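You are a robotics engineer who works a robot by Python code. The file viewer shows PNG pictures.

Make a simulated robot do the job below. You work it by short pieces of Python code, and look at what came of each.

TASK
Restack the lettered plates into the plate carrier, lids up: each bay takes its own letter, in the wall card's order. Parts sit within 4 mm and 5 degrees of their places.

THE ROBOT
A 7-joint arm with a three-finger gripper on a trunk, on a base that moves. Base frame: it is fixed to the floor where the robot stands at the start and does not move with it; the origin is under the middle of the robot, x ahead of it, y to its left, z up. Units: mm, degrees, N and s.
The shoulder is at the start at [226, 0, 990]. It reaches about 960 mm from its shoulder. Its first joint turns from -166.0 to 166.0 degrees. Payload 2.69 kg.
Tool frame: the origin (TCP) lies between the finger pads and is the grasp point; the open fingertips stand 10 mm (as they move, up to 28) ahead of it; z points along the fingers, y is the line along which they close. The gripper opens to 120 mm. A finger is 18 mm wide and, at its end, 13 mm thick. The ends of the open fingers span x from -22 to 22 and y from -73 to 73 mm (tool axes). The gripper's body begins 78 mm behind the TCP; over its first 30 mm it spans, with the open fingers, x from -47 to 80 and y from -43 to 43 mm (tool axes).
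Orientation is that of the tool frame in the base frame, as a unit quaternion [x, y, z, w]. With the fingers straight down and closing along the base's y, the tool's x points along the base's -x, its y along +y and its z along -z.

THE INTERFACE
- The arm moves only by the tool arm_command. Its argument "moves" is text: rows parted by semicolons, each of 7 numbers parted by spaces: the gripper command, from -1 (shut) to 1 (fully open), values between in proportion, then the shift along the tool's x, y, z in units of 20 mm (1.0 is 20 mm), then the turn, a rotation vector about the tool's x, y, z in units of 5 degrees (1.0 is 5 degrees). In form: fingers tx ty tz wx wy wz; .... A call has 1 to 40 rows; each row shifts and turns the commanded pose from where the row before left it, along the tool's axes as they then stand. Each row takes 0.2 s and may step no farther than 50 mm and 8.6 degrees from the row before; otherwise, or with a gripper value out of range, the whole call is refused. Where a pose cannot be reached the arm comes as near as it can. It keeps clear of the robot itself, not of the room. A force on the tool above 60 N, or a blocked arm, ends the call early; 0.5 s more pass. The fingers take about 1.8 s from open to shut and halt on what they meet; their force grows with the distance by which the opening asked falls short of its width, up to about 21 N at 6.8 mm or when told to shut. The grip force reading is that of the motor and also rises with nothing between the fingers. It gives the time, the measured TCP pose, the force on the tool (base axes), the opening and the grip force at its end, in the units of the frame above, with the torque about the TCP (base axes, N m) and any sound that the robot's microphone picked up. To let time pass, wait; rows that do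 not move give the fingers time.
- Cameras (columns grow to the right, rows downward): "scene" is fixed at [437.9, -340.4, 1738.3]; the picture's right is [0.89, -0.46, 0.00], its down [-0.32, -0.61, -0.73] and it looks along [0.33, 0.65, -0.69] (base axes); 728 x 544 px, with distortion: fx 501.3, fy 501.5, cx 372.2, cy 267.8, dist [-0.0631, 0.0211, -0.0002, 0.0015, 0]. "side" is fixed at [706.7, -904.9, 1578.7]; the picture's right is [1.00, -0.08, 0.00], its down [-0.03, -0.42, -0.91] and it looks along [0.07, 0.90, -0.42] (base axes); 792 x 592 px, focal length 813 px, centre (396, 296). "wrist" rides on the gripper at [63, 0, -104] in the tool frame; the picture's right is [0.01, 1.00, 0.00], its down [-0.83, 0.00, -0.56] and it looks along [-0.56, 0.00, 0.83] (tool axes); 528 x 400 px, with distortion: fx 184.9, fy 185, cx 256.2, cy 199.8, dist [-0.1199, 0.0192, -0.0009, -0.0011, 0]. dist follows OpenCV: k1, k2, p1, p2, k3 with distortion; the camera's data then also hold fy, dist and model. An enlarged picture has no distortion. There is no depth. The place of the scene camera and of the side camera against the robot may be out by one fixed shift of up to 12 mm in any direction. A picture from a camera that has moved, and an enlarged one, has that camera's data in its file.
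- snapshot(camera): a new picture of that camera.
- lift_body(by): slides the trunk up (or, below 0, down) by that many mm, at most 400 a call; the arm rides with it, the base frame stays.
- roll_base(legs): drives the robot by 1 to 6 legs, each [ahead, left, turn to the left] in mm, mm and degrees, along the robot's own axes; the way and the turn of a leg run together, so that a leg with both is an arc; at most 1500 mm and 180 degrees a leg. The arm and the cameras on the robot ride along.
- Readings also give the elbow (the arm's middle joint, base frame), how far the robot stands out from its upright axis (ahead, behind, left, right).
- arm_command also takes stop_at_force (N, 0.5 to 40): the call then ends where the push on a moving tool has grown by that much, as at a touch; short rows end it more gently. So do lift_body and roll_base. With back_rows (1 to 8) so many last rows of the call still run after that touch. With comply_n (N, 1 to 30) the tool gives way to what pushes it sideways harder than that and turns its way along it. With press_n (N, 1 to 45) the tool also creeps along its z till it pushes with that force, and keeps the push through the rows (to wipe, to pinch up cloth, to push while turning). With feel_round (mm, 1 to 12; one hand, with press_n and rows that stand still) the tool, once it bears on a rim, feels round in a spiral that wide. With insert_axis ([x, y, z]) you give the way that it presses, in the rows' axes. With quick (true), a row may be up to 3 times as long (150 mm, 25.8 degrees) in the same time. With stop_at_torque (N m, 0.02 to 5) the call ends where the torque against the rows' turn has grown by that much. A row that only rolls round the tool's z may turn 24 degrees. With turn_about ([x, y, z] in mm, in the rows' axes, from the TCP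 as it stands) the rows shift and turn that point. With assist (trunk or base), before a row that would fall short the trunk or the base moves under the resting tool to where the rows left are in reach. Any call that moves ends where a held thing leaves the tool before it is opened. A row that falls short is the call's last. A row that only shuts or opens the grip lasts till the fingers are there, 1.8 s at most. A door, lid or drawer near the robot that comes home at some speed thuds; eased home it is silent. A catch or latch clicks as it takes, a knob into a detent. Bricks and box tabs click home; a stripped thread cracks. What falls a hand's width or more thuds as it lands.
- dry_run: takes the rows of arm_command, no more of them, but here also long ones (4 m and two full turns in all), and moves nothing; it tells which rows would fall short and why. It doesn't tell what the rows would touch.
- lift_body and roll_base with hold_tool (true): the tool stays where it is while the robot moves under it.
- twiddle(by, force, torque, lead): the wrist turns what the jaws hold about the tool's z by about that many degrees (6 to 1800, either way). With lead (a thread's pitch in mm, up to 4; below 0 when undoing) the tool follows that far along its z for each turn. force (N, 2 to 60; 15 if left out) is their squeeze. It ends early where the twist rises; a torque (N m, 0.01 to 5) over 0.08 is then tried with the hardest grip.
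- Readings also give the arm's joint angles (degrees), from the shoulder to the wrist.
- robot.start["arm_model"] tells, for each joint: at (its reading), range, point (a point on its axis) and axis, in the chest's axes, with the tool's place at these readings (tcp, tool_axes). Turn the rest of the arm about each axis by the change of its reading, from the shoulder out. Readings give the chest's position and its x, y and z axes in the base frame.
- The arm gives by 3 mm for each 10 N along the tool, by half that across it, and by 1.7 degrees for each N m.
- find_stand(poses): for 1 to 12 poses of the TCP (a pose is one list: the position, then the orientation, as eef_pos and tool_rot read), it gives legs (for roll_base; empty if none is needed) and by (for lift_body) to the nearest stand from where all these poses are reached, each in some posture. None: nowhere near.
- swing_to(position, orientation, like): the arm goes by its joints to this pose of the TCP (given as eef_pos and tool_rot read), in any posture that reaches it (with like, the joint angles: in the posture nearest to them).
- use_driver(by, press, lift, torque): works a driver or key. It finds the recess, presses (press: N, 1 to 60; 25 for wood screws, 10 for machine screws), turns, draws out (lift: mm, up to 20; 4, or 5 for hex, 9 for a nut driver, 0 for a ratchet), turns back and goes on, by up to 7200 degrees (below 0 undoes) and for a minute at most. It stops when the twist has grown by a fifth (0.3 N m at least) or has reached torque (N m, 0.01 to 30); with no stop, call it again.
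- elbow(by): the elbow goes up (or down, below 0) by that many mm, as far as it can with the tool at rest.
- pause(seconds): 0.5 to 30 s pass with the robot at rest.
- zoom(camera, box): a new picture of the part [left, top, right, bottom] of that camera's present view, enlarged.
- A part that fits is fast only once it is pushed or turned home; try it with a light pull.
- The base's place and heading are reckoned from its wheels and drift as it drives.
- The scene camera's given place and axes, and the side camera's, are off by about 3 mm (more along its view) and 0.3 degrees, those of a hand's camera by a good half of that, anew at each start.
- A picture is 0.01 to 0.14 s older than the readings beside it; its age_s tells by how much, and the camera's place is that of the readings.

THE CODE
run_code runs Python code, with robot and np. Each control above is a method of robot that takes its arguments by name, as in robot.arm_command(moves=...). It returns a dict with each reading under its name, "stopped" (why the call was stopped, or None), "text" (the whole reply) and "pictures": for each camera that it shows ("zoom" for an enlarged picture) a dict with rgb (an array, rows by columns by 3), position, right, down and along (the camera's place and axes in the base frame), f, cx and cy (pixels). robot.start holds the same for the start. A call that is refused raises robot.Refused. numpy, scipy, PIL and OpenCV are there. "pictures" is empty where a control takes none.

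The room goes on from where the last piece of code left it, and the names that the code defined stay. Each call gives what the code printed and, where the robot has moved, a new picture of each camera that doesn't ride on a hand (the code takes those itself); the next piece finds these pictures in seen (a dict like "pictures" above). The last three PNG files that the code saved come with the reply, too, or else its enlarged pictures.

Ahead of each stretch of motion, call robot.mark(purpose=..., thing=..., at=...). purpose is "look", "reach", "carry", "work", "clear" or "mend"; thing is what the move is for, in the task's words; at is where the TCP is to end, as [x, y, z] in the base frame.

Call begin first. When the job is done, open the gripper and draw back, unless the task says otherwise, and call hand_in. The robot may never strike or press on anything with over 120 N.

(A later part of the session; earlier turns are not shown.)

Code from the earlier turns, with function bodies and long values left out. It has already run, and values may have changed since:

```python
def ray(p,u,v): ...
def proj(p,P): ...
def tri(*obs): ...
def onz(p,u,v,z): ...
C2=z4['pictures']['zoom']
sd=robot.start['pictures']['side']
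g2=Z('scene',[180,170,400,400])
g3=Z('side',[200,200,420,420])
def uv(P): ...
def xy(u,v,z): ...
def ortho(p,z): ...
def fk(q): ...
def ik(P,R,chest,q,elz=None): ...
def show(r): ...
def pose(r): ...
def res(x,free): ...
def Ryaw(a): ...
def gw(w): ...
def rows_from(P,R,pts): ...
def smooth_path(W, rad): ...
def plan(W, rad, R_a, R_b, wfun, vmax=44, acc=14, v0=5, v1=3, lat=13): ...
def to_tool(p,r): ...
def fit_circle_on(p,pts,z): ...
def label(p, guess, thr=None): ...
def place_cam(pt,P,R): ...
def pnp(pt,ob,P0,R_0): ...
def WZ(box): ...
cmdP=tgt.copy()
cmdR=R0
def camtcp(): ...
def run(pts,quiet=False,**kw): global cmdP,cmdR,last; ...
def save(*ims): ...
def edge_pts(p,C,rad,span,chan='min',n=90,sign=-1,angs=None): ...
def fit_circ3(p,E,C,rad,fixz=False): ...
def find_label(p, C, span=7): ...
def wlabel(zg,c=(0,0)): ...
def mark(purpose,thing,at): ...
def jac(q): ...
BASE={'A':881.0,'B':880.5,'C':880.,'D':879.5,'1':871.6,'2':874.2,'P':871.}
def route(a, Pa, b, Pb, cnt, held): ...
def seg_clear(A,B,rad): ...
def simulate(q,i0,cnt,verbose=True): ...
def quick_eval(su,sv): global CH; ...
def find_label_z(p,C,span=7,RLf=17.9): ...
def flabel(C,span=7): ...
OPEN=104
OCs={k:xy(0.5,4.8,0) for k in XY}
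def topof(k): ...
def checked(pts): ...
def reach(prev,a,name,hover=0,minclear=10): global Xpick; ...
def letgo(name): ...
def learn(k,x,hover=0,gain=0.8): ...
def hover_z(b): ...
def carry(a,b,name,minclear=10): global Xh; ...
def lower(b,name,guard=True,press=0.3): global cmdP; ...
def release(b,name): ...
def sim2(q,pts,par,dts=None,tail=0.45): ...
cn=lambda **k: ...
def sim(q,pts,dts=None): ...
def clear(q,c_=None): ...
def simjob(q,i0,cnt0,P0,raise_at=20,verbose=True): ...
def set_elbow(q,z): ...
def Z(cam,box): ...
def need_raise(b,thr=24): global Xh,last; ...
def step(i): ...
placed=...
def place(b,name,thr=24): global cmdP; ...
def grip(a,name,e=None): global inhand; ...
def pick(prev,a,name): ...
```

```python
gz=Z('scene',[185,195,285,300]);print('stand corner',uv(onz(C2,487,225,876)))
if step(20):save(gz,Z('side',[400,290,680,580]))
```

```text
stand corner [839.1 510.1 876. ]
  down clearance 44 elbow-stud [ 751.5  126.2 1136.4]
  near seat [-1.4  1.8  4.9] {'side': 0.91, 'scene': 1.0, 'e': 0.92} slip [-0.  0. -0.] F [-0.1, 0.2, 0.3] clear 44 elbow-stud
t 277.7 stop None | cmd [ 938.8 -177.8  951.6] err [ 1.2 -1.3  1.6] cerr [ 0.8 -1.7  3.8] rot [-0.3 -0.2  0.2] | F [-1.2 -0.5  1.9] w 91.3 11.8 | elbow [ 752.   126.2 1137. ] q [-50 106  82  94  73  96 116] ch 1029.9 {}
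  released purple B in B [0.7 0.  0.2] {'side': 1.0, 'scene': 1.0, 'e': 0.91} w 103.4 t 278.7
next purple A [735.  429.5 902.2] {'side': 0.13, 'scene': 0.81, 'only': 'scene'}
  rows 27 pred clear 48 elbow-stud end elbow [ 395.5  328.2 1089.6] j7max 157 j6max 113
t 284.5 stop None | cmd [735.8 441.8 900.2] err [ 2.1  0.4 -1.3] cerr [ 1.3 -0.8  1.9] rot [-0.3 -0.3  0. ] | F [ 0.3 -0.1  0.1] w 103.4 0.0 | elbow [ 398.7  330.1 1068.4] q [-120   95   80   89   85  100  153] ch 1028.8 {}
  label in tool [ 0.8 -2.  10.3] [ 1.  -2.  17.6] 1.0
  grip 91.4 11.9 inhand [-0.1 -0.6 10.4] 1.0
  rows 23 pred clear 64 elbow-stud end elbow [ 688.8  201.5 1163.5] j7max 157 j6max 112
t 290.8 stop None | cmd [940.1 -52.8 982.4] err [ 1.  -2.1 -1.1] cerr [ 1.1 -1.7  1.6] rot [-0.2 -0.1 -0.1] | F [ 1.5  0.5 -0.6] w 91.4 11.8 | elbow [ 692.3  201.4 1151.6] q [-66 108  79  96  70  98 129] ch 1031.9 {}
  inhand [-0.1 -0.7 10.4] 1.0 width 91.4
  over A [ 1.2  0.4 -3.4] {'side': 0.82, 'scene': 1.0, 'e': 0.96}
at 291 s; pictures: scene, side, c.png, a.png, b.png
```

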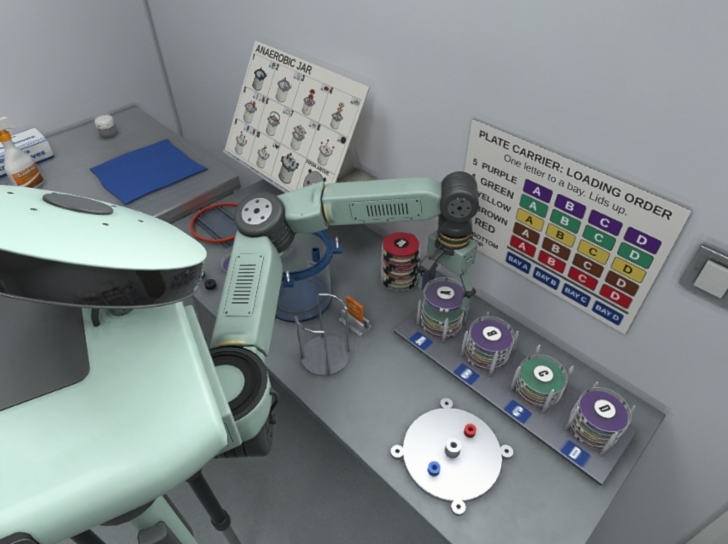

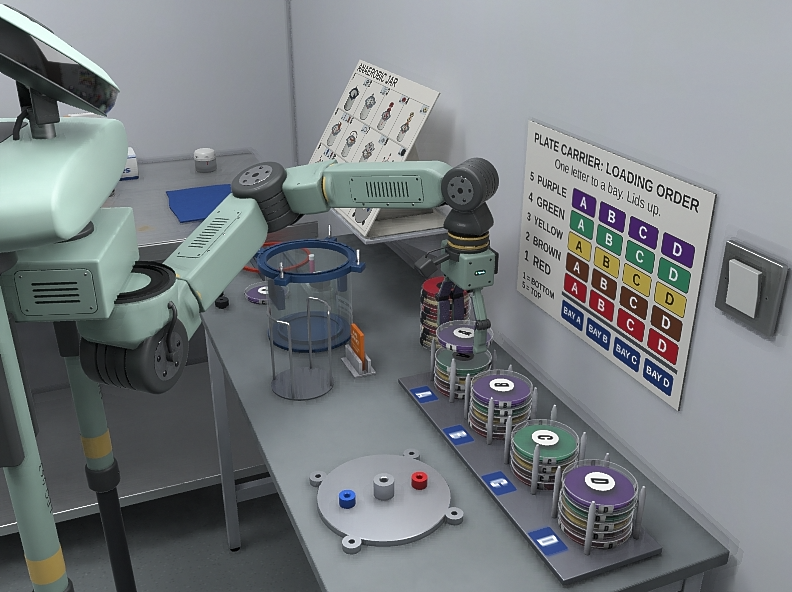

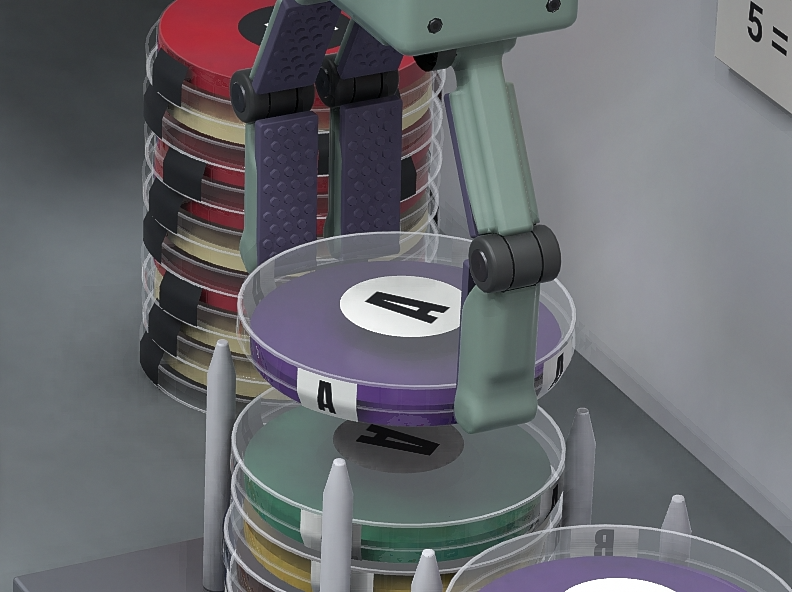

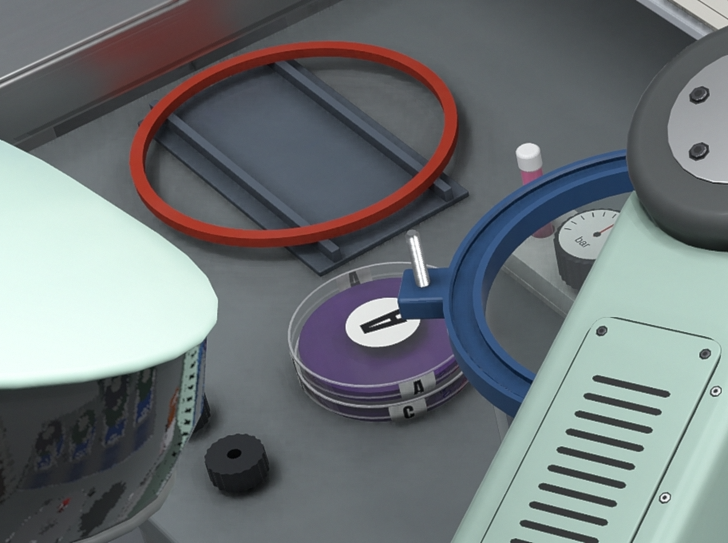

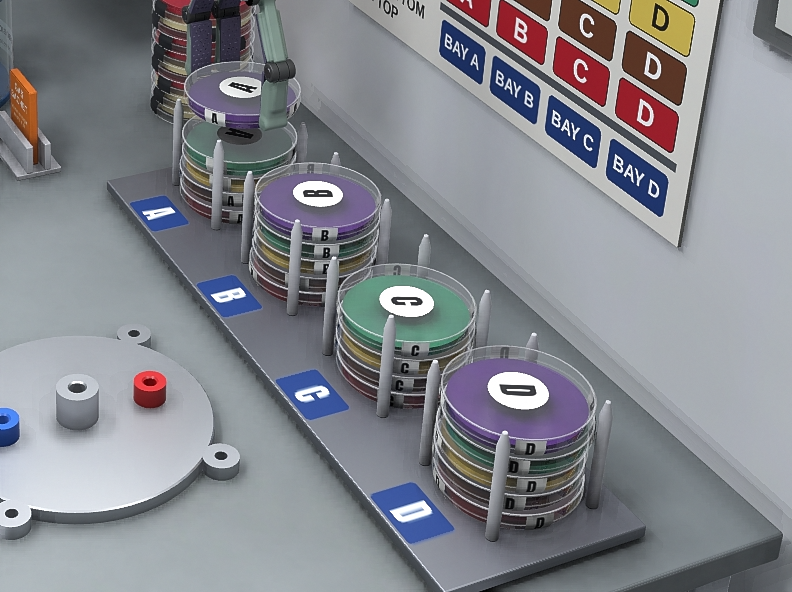

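```python
OCs['2']=OCs['2']+[0,0,0.6]
print(step(21))
```

```text
down clearance 41 elbow-stud [ 694.8  207.9 1138.7]
  near seat [ 1.  -0.   3.5] {'side': 0.83, 'scene': 1.0, 'e': 0.89} slip [ 0. -0. -0.] F [-0.6, 0.0, 0.0] clear 41 elbow-stud
t 292.7 stop None | cmd [938.3 -53.  955.1] err [ 0.9 -0.2 -0.5] cerr [ 0.4 -1.   0.9] rot [-0.2 -0.1  0. ] | F [-0.4  0.1 -1. ] w 91.4 12.1 | elbow [ 695.4  210.1 1140.2] q [-66 106  80  99  72  96 128] ch 1031.9 {}
  released purple A in A [-0.9  1.6  0.3] {'side': 1.0, 'scene': 1.0, 'e': 0.93} w 103.5 t 293.6
next purple C [736.7 429.6 888.2] {'side': 0.54, 'scene': 0.14, 'only': 'side'}
  rows 24 pred clear 46 elbow-stud end elbow [ 395.8  329.3 1082.8] j7max 157 j6max 113
t 298.8 stop None | cmd [737.5 441.3 886.6] err [ 2.7 -2.4 -1.3] cerr [ 2.7 -2.1 -0. ] rot [-0.2 -0.2 -0.1] | F [ 0.1  0.2 -0.1] w 103.5 0.1 | elbow [ 394.7  331.6 1062.8] q [-120   94   81   90   86   99  152] ch 1033.2 {}
  label in tool [0.3 1.3 9.9] [ 0.2  1.3 17.6] 1.0
  grip 91.5 11.4 inhand [ 0.8 -0.5  9.8] 1.0
  rows 28 pred clear 69 upper-rack end elbow [ 773.8   15.2 1165.7] j7max 157 j6max 112
t 305.9 stop None | cmd [ 938.4 -302.4  984.3] err [-0.9 -2.3 -1. ] cerr [-0.7 -2.4  1.2] rot [-0.3 -0.  -0.2] | F [-0.4 -0.2 -0.1] w 91.5 12.3 | elbow [ 780.    17.1 1154.8] q [-30 109  84  80  72  99 111] ch 1031.5 {}
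  inhand [ 0.8 -0.5  9.8] 1.0 width 91.5
  over C [-2.8 -1.4 -2. ] {'side': 1.0, 'scene': 1.0, 'e': 0.93}
True
at 306 s; pictures: scene, side, a.png, b.png, c.png
```

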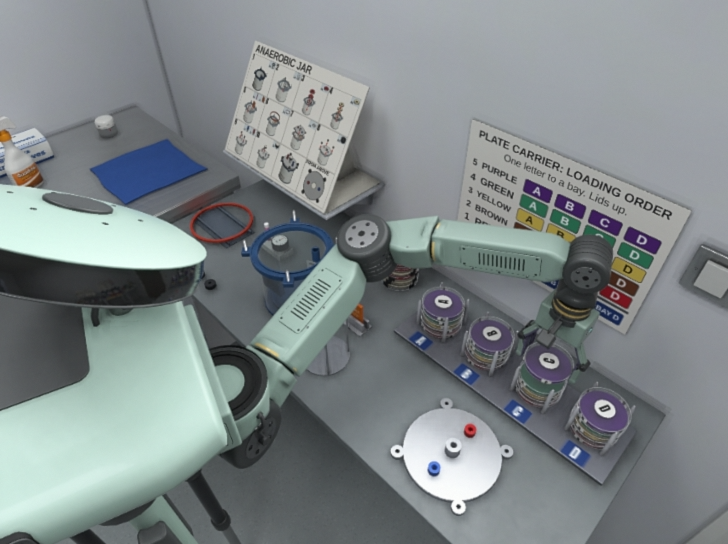

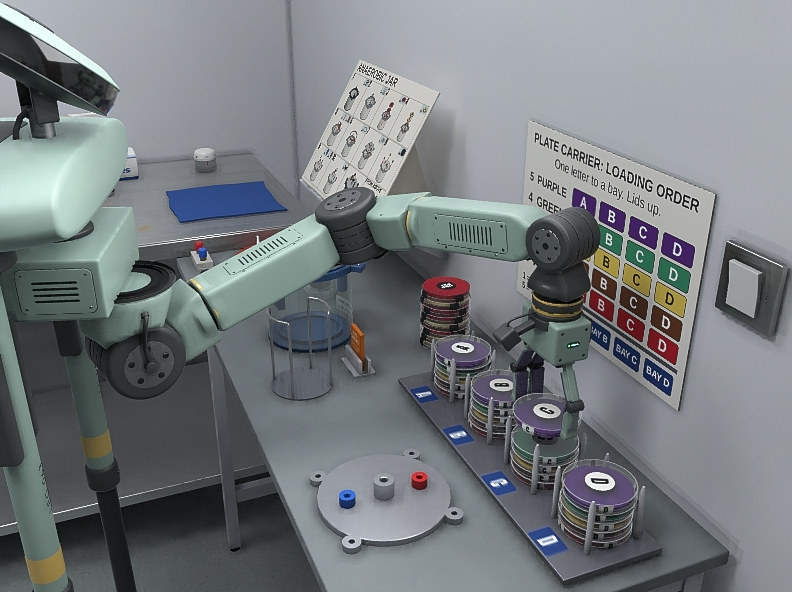

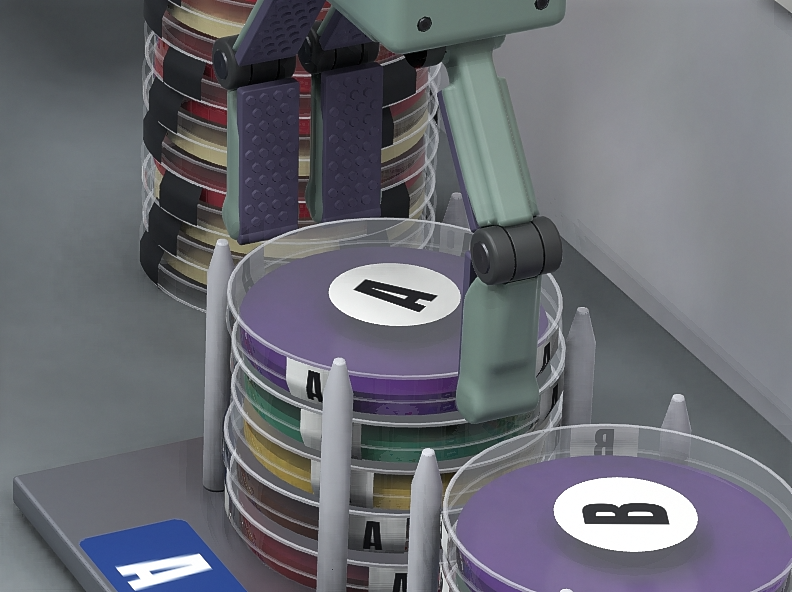

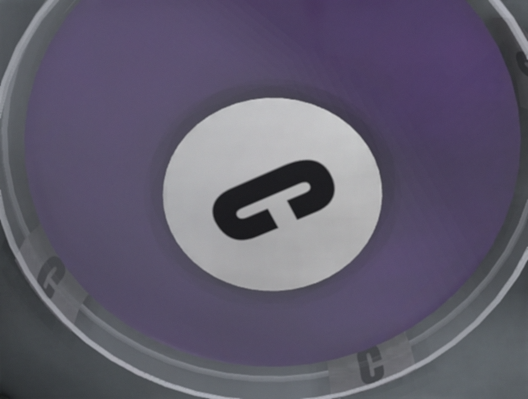

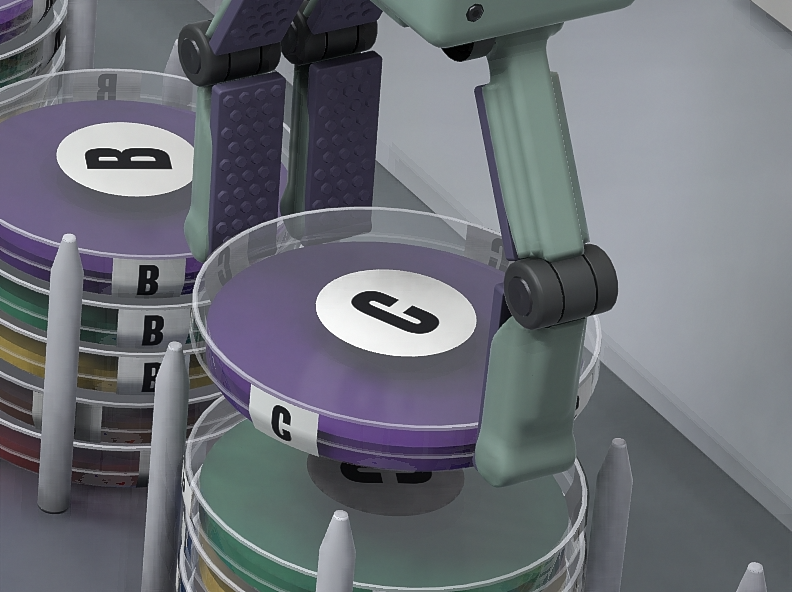

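```python
ok,ps=place('C','purple C')
if ok:
    E=xy(740,-330,1070)
    pts=plan([cmdP,cmdP+[0,0,100],E],[(65,60)],cmdR,cmdR,lambda f:OPEN if f<0.1 else 120)
    c,o=checked(pts);assert c>18
    mark('clear','plate carrier',E);run(pts)
    for k in 'ABCD':
        X,info,_=flabel(topof(k));print(k,uv(X-topof(k)),info,[uv(p_)[:2].round(1).tolist() for p_ in placed[k]])
    save(Z('side',[415,325,555,445]),Z('side',[495,400,655,560]),Z('scene',[400,270,650,490]))
```

```text
down clearance 52 upper-rack [ 783.2   20.2 1137.9]
  near seat [ 0.  -0.1  4.6] {'side': 1.0, 'scene': 1.0, 'e': 0.92} slip [ 0.  -0.  -0.1] F [0.0, 0.8, -0.1] clear 52 upper-rack
t 307.9 stop None | cmd [ 940.9 -301.1  953.1] err [ 1.  -0.4 -0.3] cerr [-0.1 -1.7  2.9] rot [-0.3 -0.  -0.2] | F [-0.4  0.7  0.6] w 91.5 12.3 | elbow [ 785.5   20.1 1135.4] q [-31 107  86  81  74  96 111] ch 1031.5 {}
  released purple C in C [1.  0.5 0.3] {'side': 1.0, 'scene': 1.0, 'e': 0.88} w 103.4 t 308.9
  rows 11 pred clear 55 upper-rack end elbow [ 756.8   16.2 1201.6] j7max 112 j6max 105
t 311.6 stop None | cmd [ 740. -330. 1070.] err [ 2.2  1.6 -0.9] cerr [2.1 0.7 1.5] rot [-0.1 -0.3 -0.1] | F [-1.2  0.5 -0.2] w 119.7 0.0 | elbow [ 750.3   18.  1206.6] q [-32 118  69 102  58 103  83] ch 1030.7 {}
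A [-0.9  1.6  0.3] {'side': 1.0, 'scene': 1.0, 'e': 0.93} [[-1.0, -0.9], [-0.8, 2.0], [0.3, 0.1], [0.4, 0.7], [-0.9, 1.6]]
B [0.7 0.1 0.2] {'side': 1.0, 'scene': 1.0, 'e': 0.91} [[-0.3, 2.4], [0.0, -0.1], [1.0, 0.5], [0.7, -0.7], [0.7, 0.0]]
C [2.4 1.4 0. ] {'side': 1.0, 'scene': 0.22, 'only': 'side'} [[1.2, -0.4], [-0.6, -0.4], [-0.1, -0.7], [-0.9, -0.4], [1.0, 0.5]]
D [-0.6  0.5  0.2] {'side': 1.0, 'scene': 1.0, 'e': 0.9} [[0.0, 1.2], [-0.6, 2.1], [-0.7, 1.3], [0.4, -0.3], [-0.6, 0.5]]
at 312 s; pictures: scene, side, a.png, b.png, c.png
```

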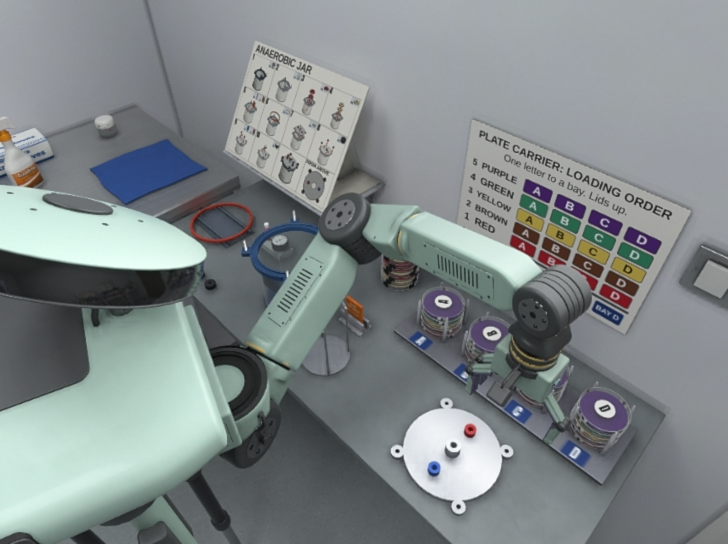

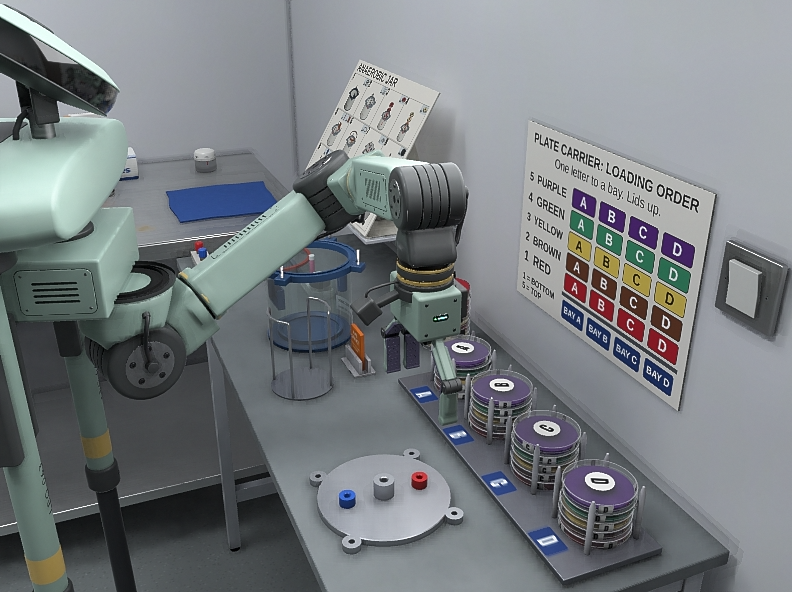

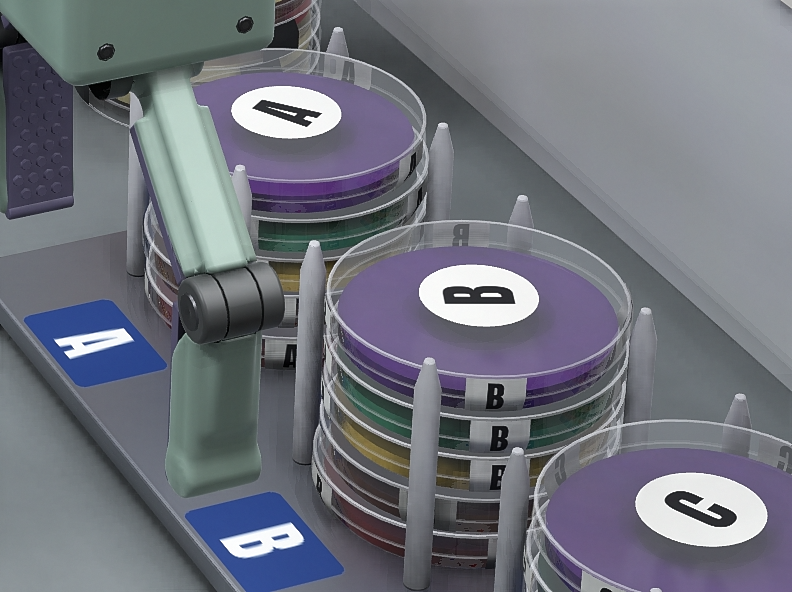

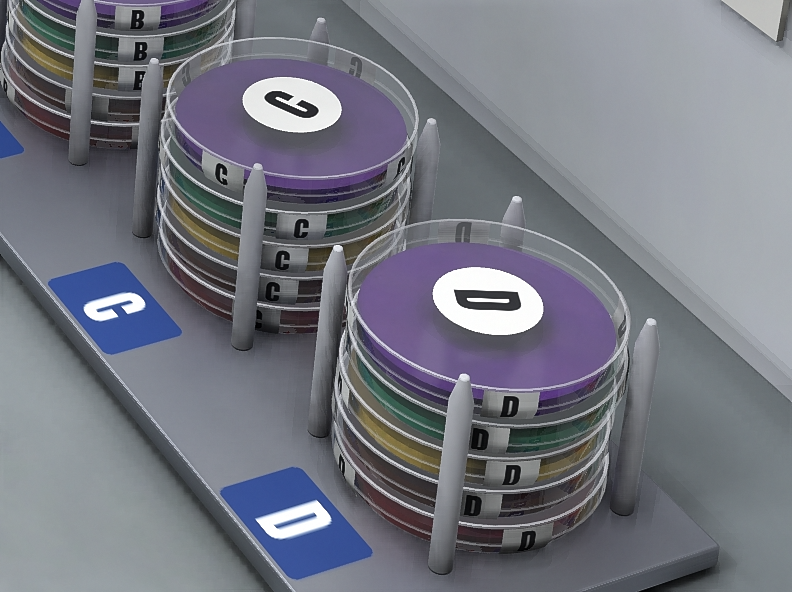

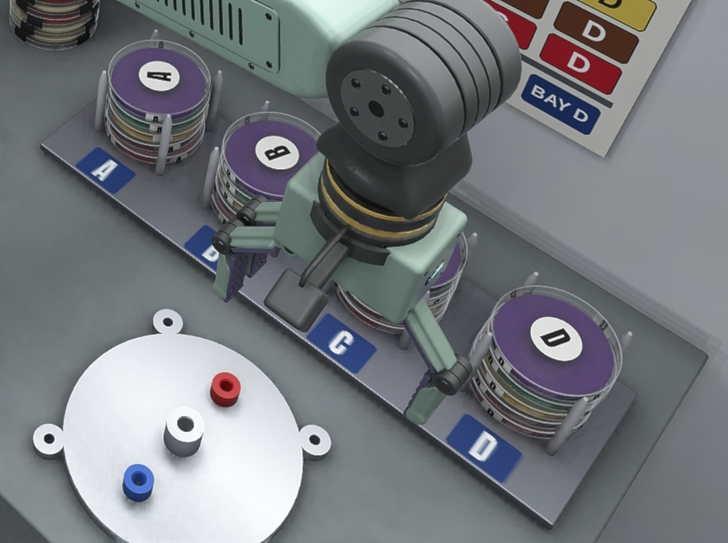

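```python
for k in 'BCD':
    C=topof(k);q=proj(sd,C)[0];p=Z('side',[int(q[0]-66),int(q[1]-50),int(q[0]+66),int(q[1]+50)]);c,ql=find_label_z(p,C,7,18.0);print(k,'side only',uv(c-C))
n2=Z('scene',[180,170,400,400]);n3=Z('side',[200,200,420,420])
save(np.hstack([g2['rgb'],n2['rgb']]),np.hstack([g3['rgb'],n3['rgb']]),WZ([100,130,420,330]))
```

```text
B side only [2.1 1.1 0. ]
C side only [2.4 1.4 0. ]
D side only [0.8 1.1 0. ]
at 312 s; pictures: a.png, b.png, c.png
```

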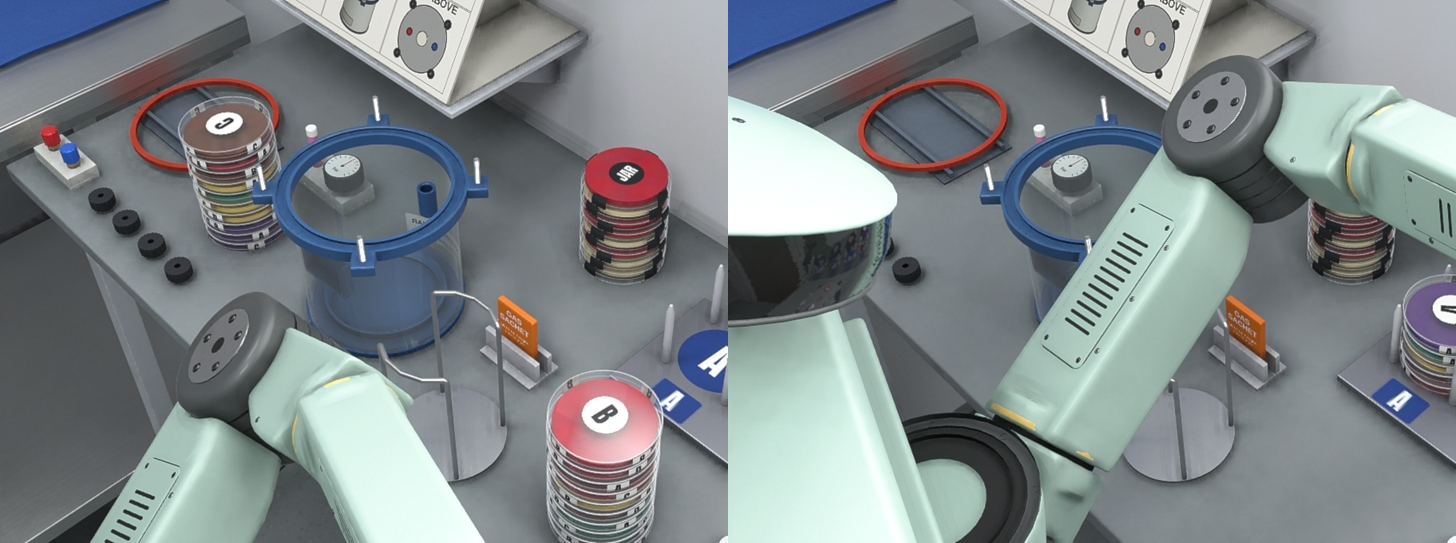

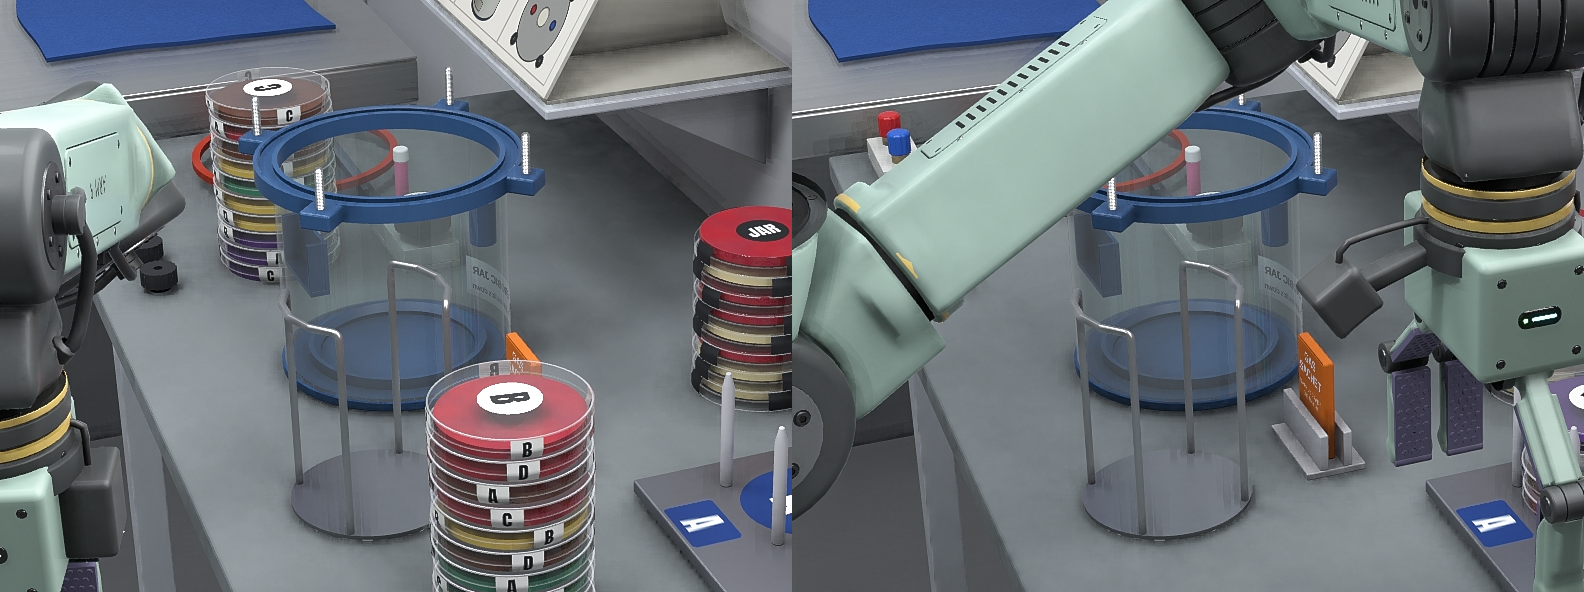

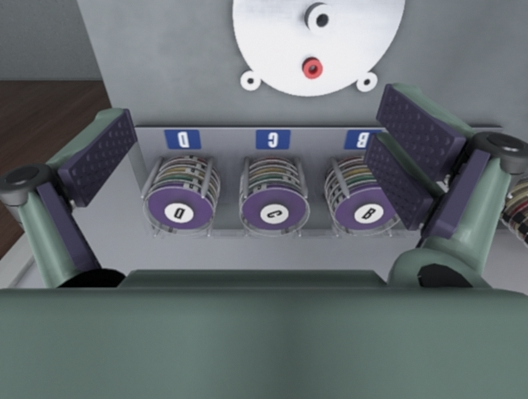

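Request:
hand_in()

```text
Handed in.
```

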